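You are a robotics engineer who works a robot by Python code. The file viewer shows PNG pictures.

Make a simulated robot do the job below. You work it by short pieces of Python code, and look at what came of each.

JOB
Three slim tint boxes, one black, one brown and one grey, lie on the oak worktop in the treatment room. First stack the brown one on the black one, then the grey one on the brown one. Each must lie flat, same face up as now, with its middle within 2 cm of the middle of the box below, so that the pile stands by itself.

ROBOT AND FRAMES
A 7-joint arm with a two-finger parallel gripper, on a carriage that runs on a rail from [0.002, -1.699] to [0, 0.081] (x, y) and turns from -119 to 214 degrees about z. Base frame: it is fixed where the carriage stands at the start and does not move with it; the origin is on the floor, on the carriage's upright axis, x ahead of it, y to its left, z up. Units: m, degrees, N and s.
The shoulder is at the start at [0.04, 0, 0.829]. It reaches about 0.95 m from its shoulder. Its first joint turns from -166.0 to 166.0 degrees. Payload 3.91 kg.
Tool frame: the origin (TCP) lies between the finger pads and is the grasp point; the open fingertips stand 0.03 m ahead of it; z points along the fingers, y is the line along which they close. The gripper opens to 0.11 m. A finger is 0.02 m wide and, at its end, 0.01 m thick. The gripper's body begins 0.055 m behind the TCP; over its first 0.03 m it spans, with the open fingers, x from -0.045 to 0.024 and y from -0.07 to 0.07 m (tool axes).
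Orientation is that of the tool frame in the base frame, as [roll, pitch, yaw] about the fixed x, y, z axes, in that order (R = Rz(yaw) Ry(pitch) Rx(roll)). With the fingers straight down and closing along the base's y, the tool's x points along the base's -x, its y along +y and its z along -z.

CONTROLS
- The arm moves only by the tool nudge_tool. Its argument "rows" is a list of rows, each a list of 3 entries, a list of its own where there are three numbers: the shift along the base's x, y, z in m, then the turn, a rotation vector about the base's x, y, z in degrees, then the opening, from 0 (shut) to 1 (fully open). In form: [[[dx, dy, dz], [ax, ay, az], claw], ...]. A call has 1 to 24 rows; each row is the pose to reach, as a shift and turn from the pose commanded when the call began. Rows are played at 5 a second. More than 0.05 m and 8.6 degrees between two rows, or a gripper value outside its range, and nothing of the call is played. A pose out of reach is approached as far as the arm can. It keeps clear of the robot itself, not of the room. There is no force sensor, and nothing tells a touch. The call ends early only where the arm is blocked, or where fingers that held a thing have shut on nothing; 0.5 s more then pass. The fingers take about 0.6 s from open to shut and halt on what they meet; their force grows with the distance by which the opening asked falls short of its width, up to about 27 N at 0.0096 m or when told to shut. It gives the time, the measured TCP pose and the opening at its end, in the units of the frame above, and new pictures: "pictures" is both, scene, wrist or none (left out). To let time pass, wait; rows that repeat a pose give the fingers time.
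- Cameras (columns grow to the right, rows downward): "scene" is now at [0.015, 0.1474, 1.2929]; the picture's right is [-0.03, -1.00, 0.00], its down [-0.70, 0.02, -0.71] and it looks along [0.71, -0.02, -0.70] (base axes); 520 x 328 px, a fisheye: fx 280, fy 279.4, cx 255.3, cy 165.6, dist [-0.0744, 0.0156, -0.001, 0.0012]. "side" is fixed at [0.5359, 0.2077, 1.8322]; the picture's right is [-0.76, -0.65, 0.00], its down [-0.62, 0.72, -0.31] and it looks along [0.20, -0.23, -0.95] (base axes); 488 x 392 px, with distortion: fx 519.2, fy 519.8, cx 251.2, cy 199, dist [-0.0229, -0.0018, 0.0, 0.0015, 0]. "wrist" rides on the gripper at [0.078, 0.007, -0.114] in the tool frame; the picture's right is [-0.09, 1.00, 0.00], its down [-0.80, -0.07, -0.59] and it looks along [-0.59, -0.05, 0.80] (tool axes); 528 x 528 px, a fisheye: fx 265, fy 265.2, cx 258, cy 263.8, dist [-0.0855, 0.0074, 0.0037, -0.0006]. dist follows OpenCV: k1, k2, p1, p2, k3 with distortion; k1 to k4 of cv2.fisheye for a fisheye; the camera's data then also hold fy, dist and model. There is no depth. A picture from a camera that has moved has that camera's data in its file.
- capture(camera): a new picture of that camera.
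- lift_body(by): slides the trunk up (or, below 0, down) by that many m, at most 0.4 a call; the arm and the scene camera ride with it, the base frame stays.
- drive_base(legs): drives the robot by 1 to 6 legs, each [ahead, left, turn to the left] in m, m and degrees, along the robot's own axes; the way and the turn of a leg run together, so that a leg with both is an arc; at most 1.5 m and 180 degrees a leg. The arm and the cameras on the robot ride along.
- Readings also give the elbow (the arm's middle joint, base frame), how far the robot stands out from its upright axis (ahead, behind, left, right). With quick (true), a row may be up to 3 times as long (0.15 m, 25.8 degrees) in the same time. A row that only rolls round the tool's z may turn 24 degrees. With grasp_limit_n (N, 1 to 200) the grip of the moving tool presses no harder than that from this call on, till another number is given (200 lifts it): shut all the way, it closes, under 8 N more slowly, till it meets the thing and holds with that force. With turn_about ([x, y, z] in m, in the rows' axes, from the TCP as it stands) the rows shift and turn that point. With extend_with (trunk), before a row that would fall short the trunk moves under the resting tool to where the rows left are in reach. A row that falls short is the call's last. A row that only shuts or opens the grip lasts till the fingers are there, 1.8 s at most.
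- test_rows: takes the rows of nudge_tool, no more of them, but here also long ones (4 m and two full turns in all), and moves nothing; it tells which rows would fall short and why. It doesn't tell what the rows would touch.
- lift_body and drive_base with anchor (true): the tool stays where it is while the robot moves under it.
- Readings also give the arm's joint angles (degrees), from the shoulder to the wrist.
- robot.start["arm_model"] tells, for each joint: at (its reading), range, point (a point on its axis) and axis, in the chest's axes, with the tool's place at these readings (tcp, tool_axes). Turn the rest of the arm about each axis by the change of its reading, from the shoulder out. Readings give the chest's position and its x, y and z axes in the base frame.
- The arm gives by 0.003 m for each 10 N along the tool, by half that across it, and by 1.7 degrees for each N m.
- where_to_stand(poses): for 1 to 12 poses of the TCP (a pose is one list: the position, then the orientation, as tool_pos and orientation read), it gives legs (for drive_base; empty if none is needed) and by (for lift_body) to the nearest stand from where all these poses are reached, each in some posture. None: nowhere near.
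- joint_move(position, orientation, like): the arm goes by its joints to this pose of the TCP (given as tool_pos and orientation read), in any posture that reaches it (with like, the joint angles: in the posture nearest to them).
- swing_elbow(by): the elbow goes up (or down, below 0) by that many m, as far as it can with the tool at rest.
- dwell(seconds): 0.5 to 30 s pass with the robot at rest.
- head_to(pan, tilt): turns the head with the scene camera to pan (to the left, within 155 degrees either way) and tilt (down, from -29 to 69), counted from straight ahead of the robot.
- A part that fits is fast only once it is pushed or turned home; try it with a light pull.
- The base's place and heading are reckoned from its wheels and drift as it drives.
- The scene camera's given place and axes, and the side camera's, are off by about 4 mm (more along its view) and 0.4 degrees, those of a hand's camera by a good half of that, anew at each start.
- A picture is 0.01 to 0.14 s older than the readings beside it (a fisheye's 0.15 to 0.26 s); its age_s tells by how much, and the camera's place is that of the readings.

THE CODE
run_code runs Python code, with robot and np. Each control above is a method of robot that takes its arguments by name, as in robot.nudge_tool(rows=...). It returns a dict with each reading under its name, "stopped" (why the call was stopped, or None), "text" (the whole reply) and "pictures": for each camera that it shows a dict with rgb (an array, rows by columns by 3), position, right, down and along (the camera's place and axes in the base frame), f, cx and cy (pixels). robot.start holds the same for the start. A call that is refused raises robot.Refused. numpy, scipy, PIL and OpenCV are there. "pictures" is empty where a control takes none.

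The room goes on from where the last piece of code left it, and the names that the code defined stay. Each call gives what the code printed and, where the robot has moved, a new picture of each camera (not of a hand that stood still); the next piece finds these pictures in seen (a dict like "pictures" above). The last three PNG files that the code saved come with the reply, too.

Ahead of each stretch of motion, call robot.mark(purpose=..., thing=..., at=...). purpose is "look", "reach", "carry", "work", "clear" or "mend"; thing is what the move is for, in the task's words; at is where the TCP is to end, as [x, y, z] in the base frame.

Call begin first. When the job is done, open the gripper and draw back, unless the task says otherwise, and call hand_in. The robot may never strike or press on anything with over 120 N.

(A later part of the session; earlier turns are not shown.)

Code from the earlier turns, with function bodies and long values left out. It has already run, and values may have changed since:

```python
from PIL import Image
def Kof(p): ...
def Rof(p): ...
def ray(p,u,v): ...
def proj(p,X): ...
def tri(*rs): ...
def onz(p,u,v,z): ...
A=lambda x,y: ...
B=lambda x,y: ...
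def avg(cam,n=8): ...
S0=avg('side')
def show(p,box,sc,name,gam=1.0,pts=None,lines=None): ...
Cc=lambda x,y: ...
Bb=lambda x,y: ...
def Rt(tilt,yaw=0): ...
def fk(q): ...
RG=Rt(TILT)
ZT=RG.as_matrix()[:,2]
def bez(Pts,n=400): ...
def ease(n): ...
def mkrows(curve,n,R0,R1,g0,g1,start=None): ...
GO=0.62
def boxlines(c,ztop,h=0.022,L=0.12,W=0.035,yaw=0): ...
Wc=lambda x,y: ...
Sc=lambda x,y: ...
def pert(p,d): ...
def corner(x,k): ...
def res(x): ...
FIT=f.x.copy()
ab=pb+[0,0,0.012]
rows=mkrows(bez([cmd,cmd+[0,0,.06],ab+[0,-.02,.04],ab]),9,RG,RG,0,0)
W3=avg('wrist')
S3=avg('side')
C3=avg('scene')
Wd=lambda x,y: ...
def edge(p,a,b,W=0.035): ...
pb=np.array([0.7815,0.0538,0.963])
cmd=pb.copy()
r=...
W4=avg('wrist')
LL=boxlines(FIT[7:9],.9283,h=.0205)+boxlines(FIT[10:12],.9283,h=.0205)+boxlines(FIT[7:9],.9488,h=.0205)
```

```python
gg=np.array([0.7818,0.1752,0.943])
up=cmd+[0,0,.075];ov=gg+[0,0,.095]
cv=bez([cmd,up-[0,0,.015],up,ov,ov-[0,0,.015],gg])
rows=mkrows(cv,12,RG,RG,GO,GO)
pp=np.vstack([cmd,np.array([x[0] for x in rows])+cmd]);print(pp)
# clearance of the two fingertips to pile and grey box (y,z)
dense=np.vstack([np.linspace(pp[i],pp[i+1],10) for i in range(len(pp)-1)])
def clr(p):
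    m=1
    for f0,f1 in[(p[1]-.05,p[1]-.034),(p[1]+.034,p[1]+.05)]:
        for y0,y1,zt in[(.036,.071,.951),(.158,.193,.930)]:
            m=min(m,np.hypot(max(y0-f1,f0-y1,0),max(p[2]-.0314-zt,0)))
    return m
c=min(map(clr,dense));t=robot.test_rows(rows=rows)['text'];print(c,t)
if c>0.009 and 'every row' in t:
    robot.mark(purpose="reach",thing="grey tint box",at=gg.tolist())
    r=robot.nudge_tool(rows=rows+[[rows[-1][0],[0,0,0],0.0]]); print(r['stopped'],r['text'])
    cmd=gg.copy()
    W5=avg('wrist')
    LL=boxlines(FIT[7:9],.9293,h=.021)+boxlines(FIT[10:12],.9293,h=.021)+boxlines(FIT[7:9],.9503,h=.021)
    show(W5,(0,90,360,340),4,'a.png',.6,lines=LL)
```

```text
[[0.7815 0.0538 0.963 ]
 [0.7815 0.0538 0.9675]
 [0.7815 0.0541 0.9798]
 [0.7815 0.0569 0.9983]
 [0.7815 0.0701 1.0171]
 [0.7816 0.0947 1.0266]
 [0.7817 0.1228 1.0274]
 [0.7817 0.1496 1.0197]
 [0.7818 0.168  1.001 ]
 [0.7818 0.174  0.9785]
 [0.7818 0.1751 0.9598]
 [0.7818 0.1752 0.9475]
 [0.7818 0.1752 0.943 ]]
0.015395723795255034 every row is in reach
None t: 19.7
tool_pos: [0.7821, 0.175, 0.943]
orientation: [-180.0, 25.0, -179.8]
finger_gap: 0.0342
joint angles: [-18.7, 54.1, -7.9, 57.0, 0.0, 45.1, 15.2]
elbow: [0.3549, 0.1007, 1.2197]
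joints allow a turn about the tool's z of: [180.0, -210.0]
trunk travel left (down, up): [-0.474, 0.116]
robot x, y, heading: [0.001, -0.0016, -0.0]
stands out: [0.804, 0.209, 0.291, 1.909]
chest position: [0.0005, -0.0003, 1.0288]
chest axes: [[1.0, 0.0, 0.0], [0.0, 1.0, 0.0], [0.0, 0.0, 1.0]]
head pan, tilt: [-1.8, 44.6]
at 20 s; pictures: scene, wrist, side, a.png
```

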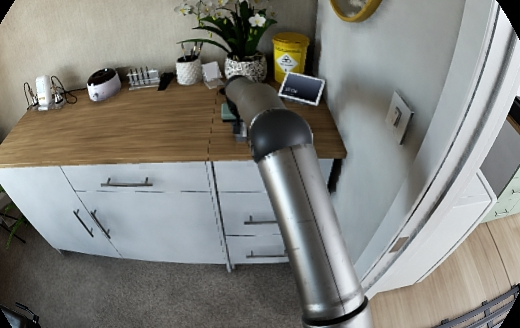

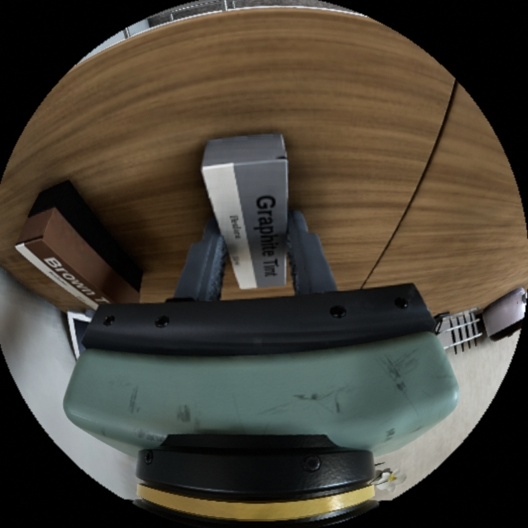

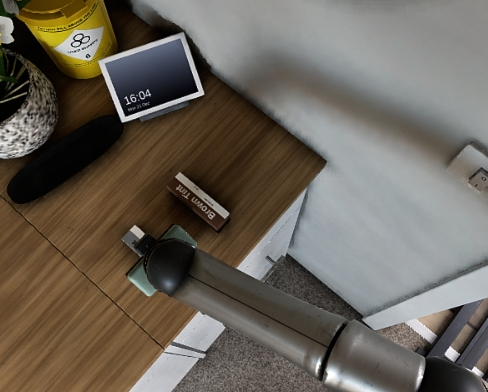

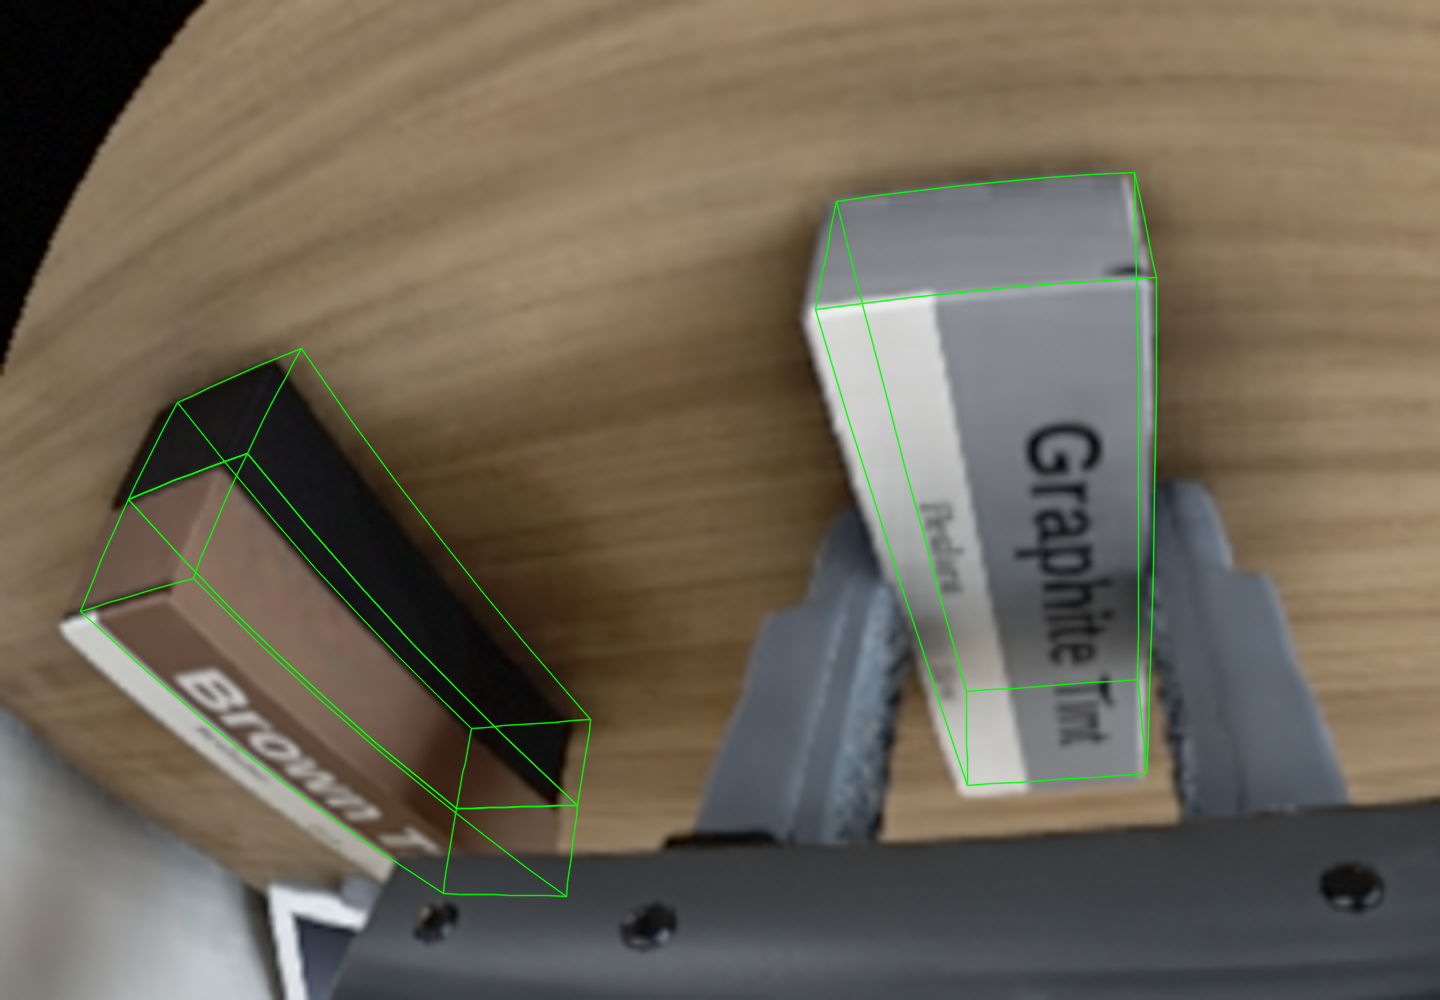

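```python
pg=np.array([0.7822,0.0532,0.9848])
ab=pg+[0,0,.008]
cv=bez([cmd,cmd+[0,0,.06],cmd+[0,0,.085],ab+[0,0,.04],ab+[0,0,.02],ab])
cv=np.vstack([cv,bez([ab,pg],20)[1:]])
rows=mkrows(cv,14,RG,RG,0,0)
print(np.array([x[0] for x in rows])+cmd)
t=robot.test_rows(rows=rows)['text'];print(t)
if 'every row' in t:
    robot.mark(purpose="carry",thing="grey tint box",at=pg.tolist())
    r=robot.nudge_tool(rows=rows); print(r['stopped'],r['text'])
    cmd=pg.copy()
    W6=avg('wrist')
    show(W6,(160,85,360,305),6,'a.png',.55)
```

```text
[[0.7818 0.1752 0.9459]
 [0.7818 0.1751 0.9539]
 [0.7818 0.1745 0.9661]
 [0.7818 0.1717 0.9816]
 [0.7818 0.163  0.9976]
 [0.7819 0.1474 1.0098]
 [0.782  0.1279 1.017 ]
 [0.782  0.1073 1.0201]
 [0.7821 0.0873 1.0198]
 [0.7821 0.0694 1.016 ]
 [0.7822 0.0566 1.0073]
 [0.7822 0.0532 0.9957]
 [0.7822 0.0532 0.9877]
 [0.7822 0.0532 0.9848]]
every row is in reach
None t: 22.7
tool_pos: [0.7821, 0.0521, 0.987]
orientation: [179.9, 25.0, -179.9]
finger_gap: 0.0343
joint angles: [-7.0, 47.7, -4.9, 61.8, 2.5, 45.8, 3.1]
elbow: [0.3451, 0.0336, 1.2538]
joints allow a turn about the tool's z of: [190.0, -200.0]
trunk travel left (down, up): [-0.474, 0.116]
robot x, y, heading: [0.001, -0.0016, -0.0]
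stands out: [0.804, 0.209, 0.291, 1.909]
chest position: [0.0003, -0.0003, 1.0289]
chest axes: [[1.0, 0.0001, 0.0002], [-0.0001, 1.0, 0.0], [-0.0002, 0.0, 1.0]]
head pan, tilt: [-1.8, 44.6]
at 23 s; pictures: scene, wrist, side, a.png
```

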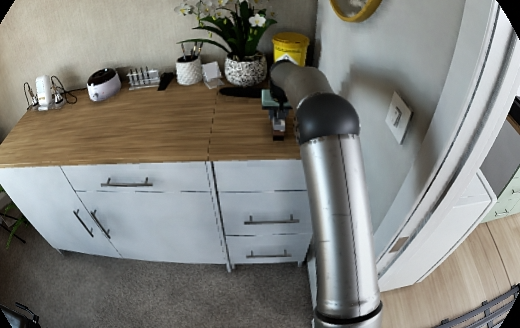

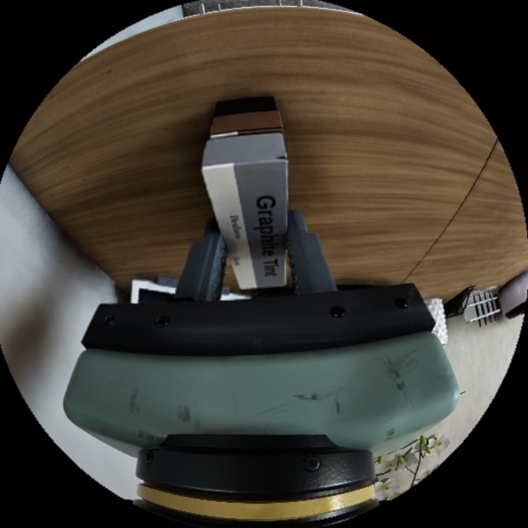

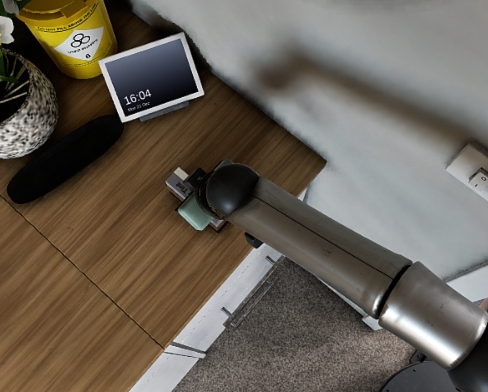

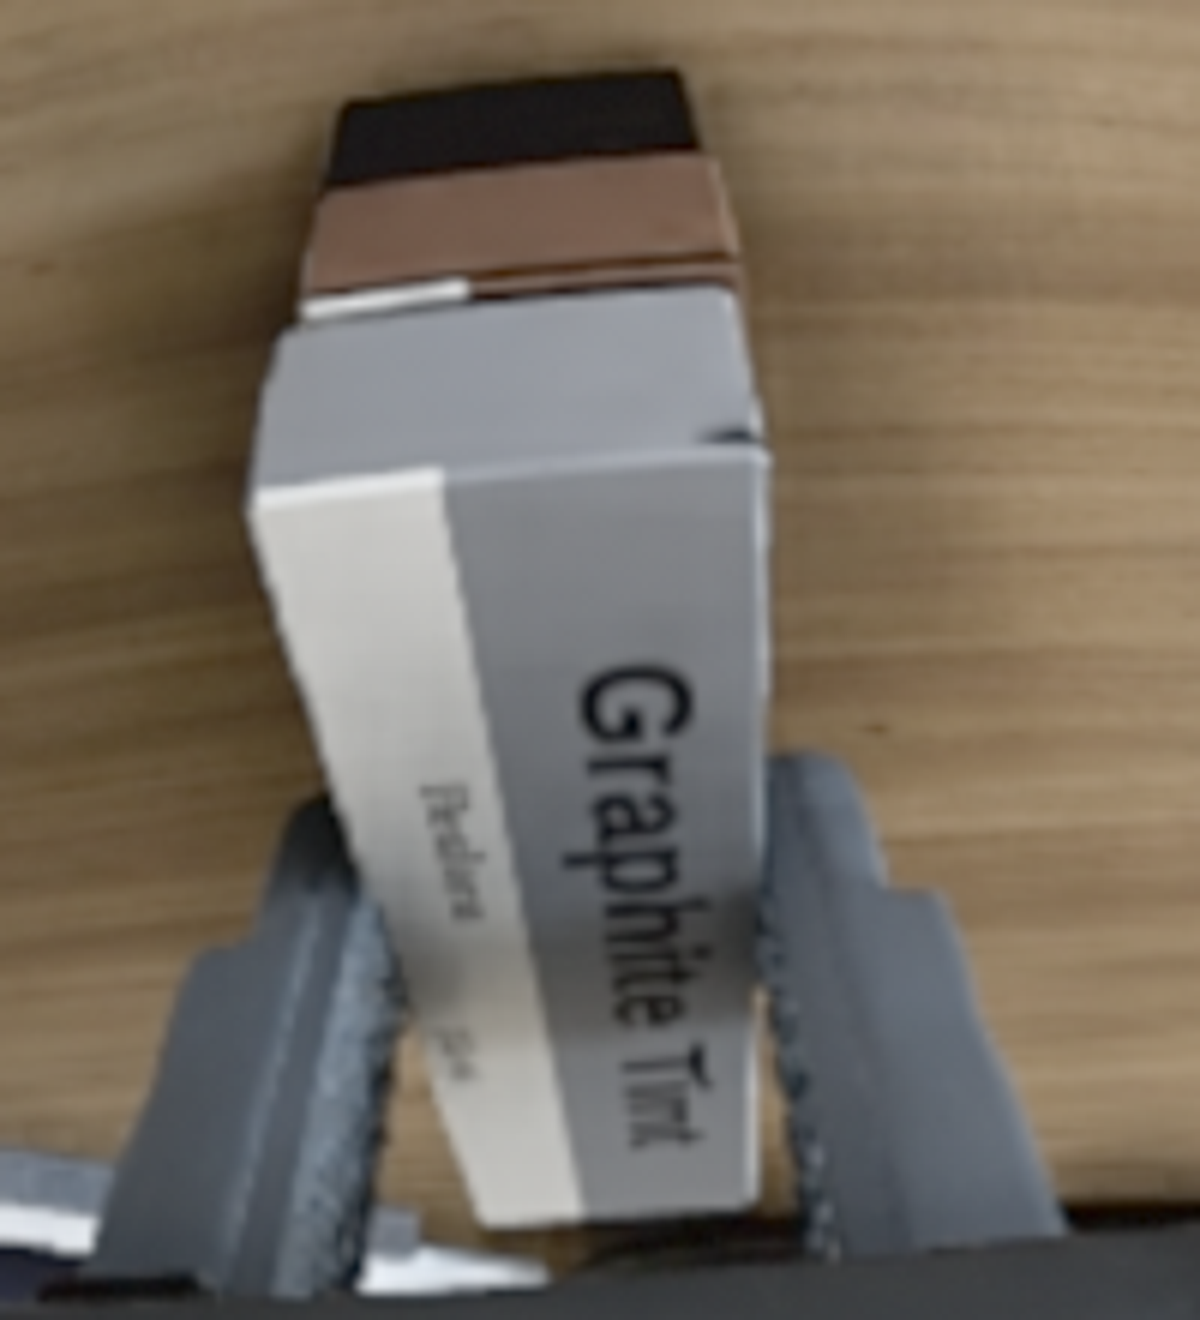

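```python
end=np.array([0.64,0.0532,1.10])
robot.mark(purpose="clear",thing="grey tint box",at=end.tolist())
rows=[[[0,0,0],[0,0,0],GO]]+mkrows(bez([cmd,cmd-0.08*ZT,end]),9,RG,RG,GO,1.0)
r=robot.nudge_tool(rows=rows); print(r['stopped'],r['text'])
cmd=end
W7=avg('wrist');S7=avg('side');C7=avg('scene')
show(W7,(190,150,330,290),8,'a.png',.6)
show(S7,(110,120,290,295),7,'b.png',.6)
Image.fromarray(np.hstack([S0['rgb'],S7['rgb']]).astype(np.uint8)).resize((1952,784),Image.BICUBIC).save('c.png')
```

```text
None t: 25.4
tool_pos: [0.6401, 0.0524, 1.0999]
orientation: [180.0, 24.8, -179.9]
finger_gap: 0.1081
joint angles: [-10.4, 20.0, -6.0, 90.0, 0.0, 45.4, 5.1]
elbow: [0.2041, 0.0256, 1.3706]
joints allow a turn about the tool's z of: [210.0, -220.0]
trunk travel left (down, up): [-0.474, 0.116]
robot x, y, heading: [0.001, -0.0016, -0.0]
stands out: [0.661, 0.209, 0.291, 1.909]
chest position: [0.0004, -0.0003, 1.0288]
chest axes: [[1.0, 0.0, 0.0001], [0.0, 1.0, 0.0], [-0.0001, 0.0, 1.0]]
head pan, tilt: [-1.8, 44.6]
at 25 s; pictures: scene, wrist, side, a.png, b.png, c.png
```

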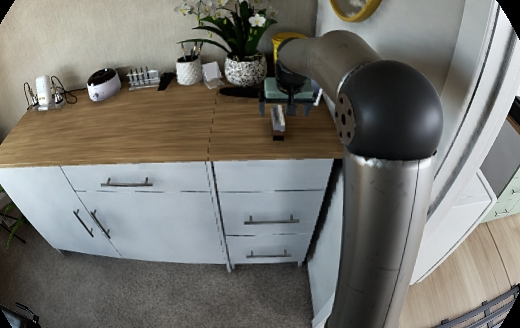

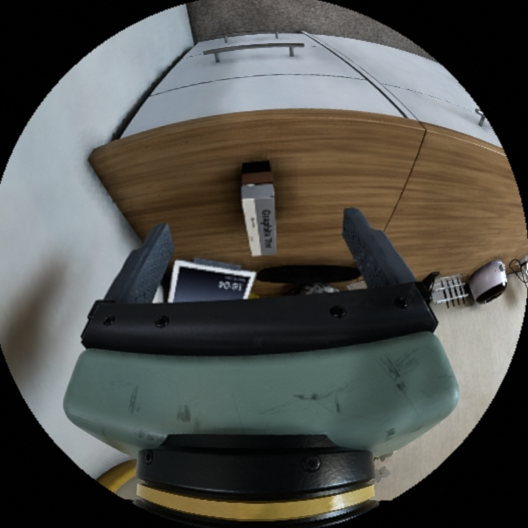

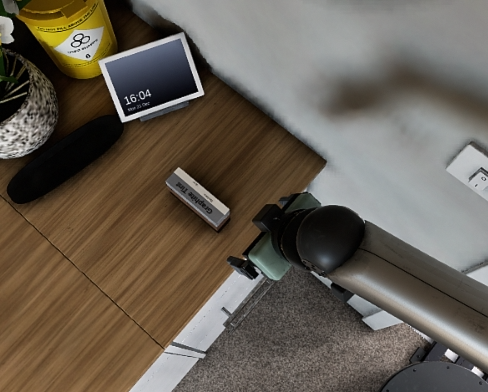

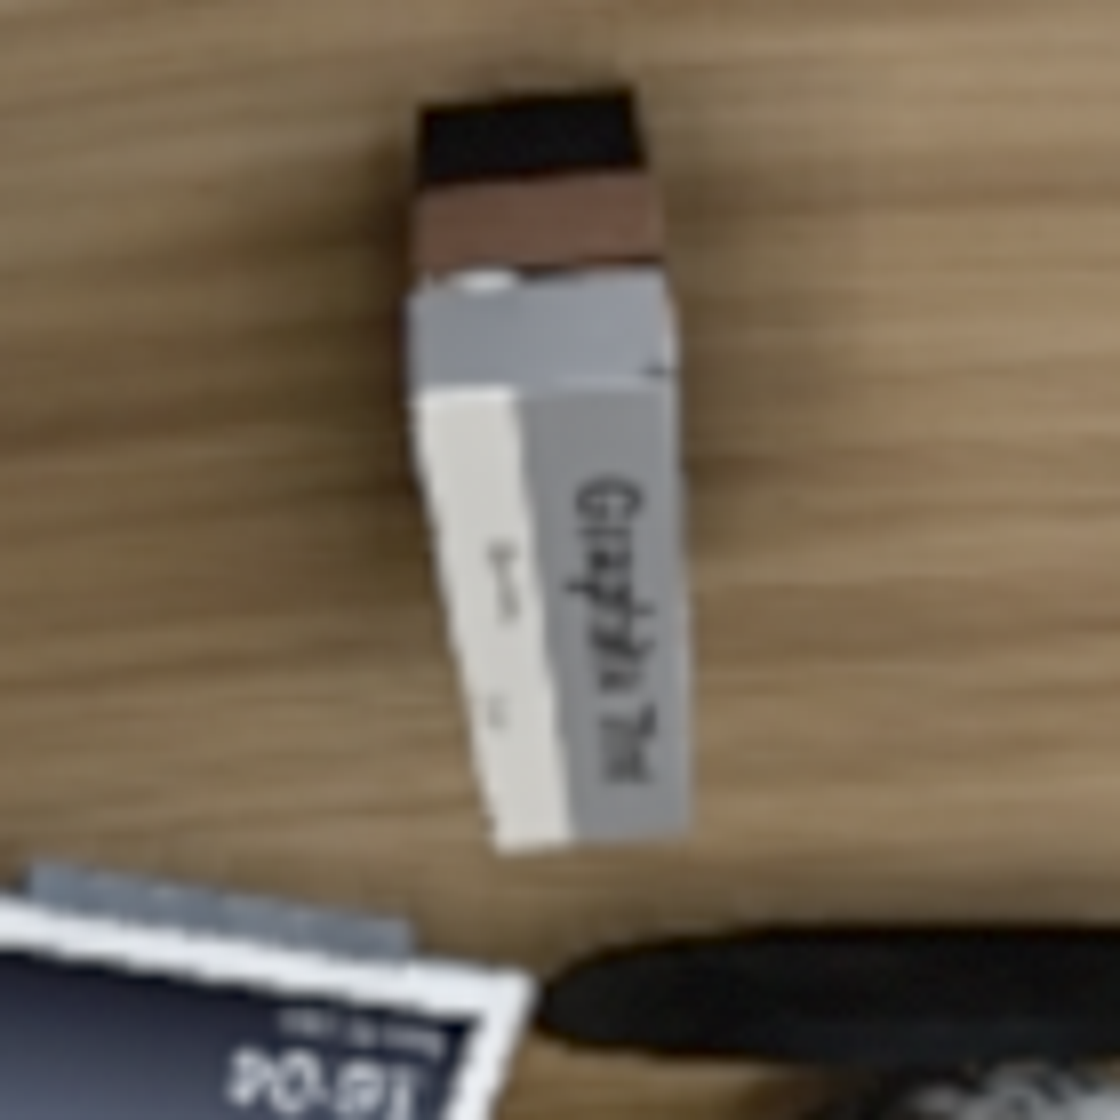

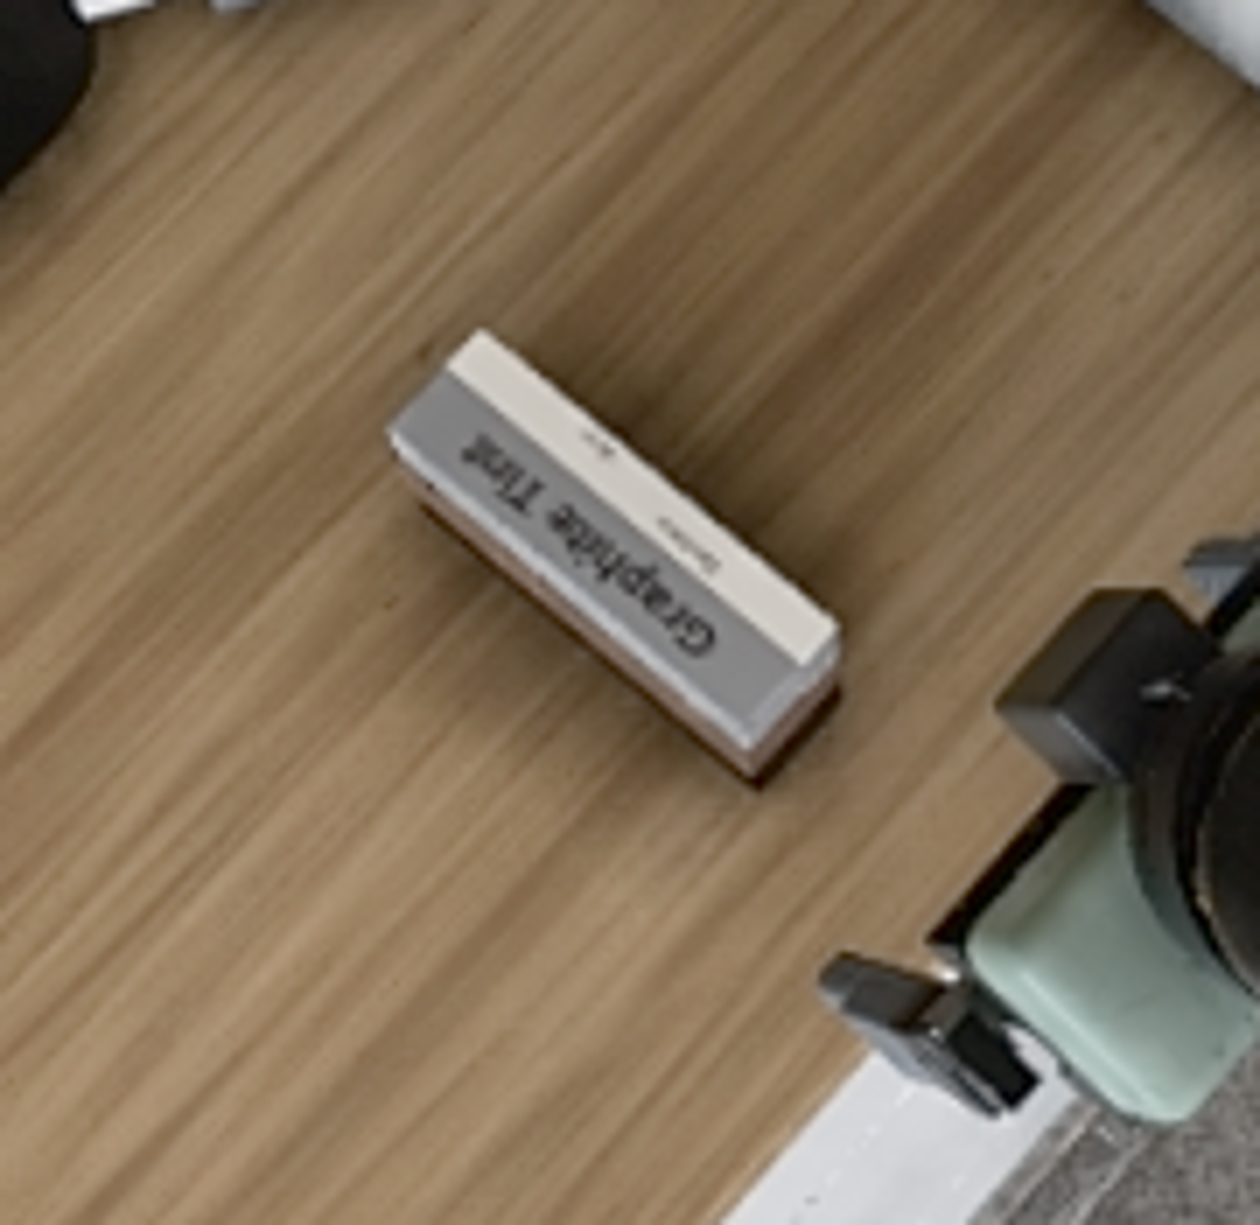

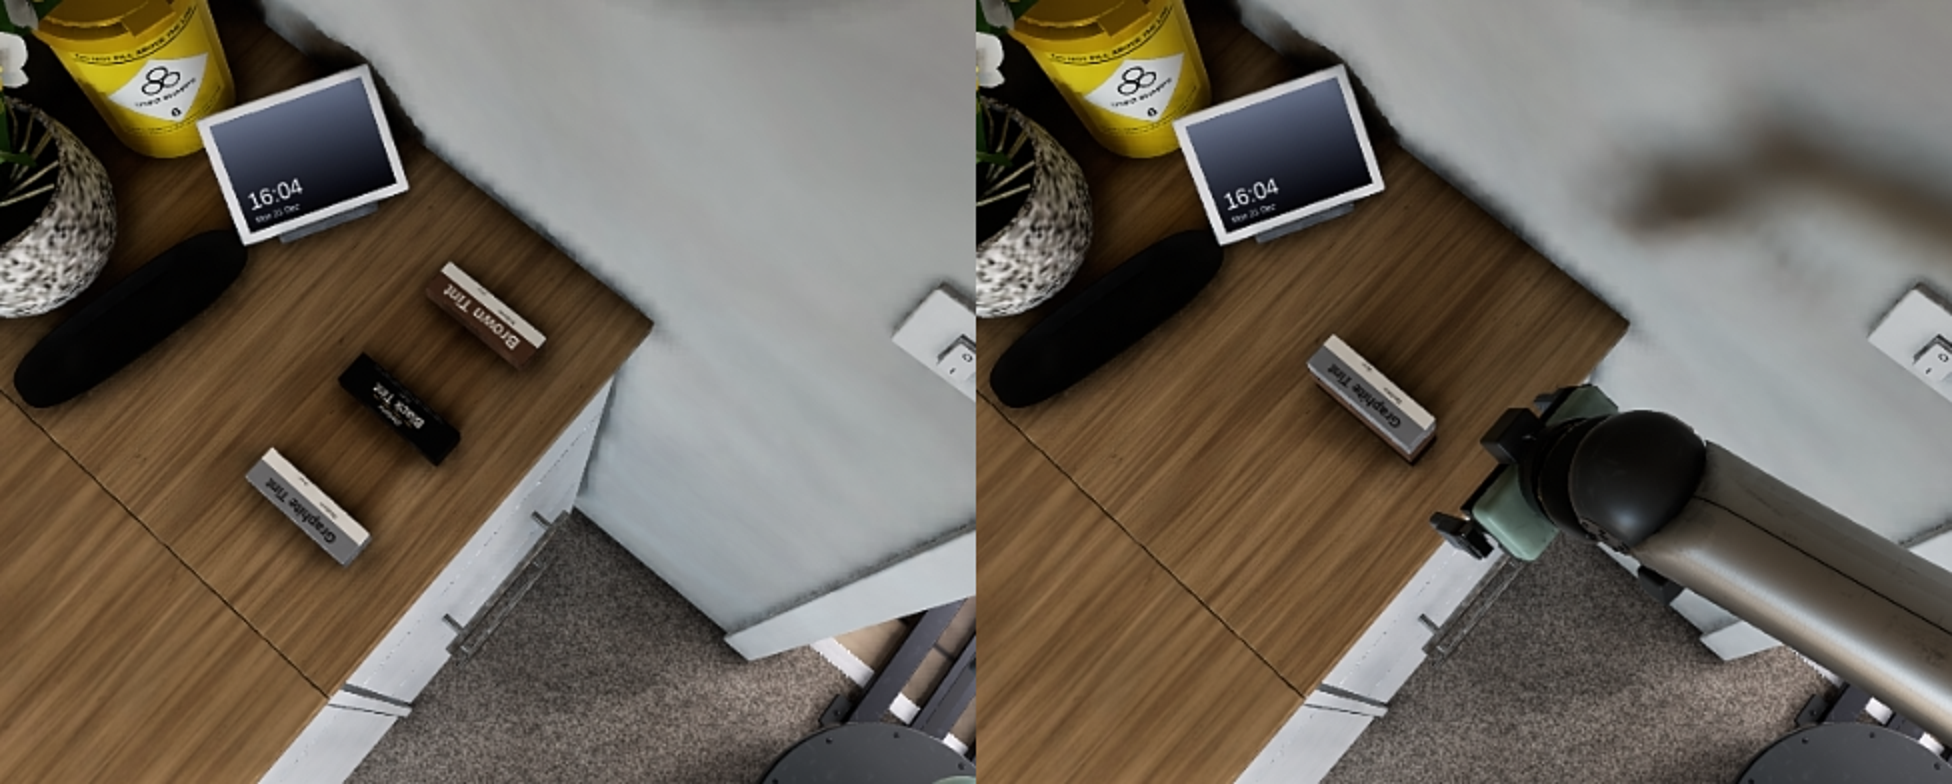

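```python
Sp=pert(S7,FIT[19:25]);z0=.9077;h=.0215
g=np.mean([onz(Sp,*Sc(*q),z0+3*h) for q in[(482,327),(839,622),(748,735),(386,430)]],0)
print('grey middle',g,'black middle',FIT[7:9])
We=lambda x,y:(190+x/8-.5,150+y/8-.5)
for nm,a,b,z in[('black',(419,104),(635,87),z0),('brown',(420,190),(654,168),z0+h),('grey',(411,293),(666,270),z0+2*h)]:
    print(nm,'near bottom edge middle',(onz(W7,*We(*a),z)+onz(W7,*We(*b),z))/2)
```

```text
grey middle [0.7912 0.0519 0.9722] black middle [0.7911 0.0522]
black near bottom edge middle [0.7308 0.0499 0.9077]
brown near bottom edge middle [0.7303 0.0507 0.9292]
grey near bottom edge middle [0.7315 0.0501 0.9507]
at 25 s; pictures: none, as the robot has not moved
```

Request:
hand_in()

```text
Handed in.
```

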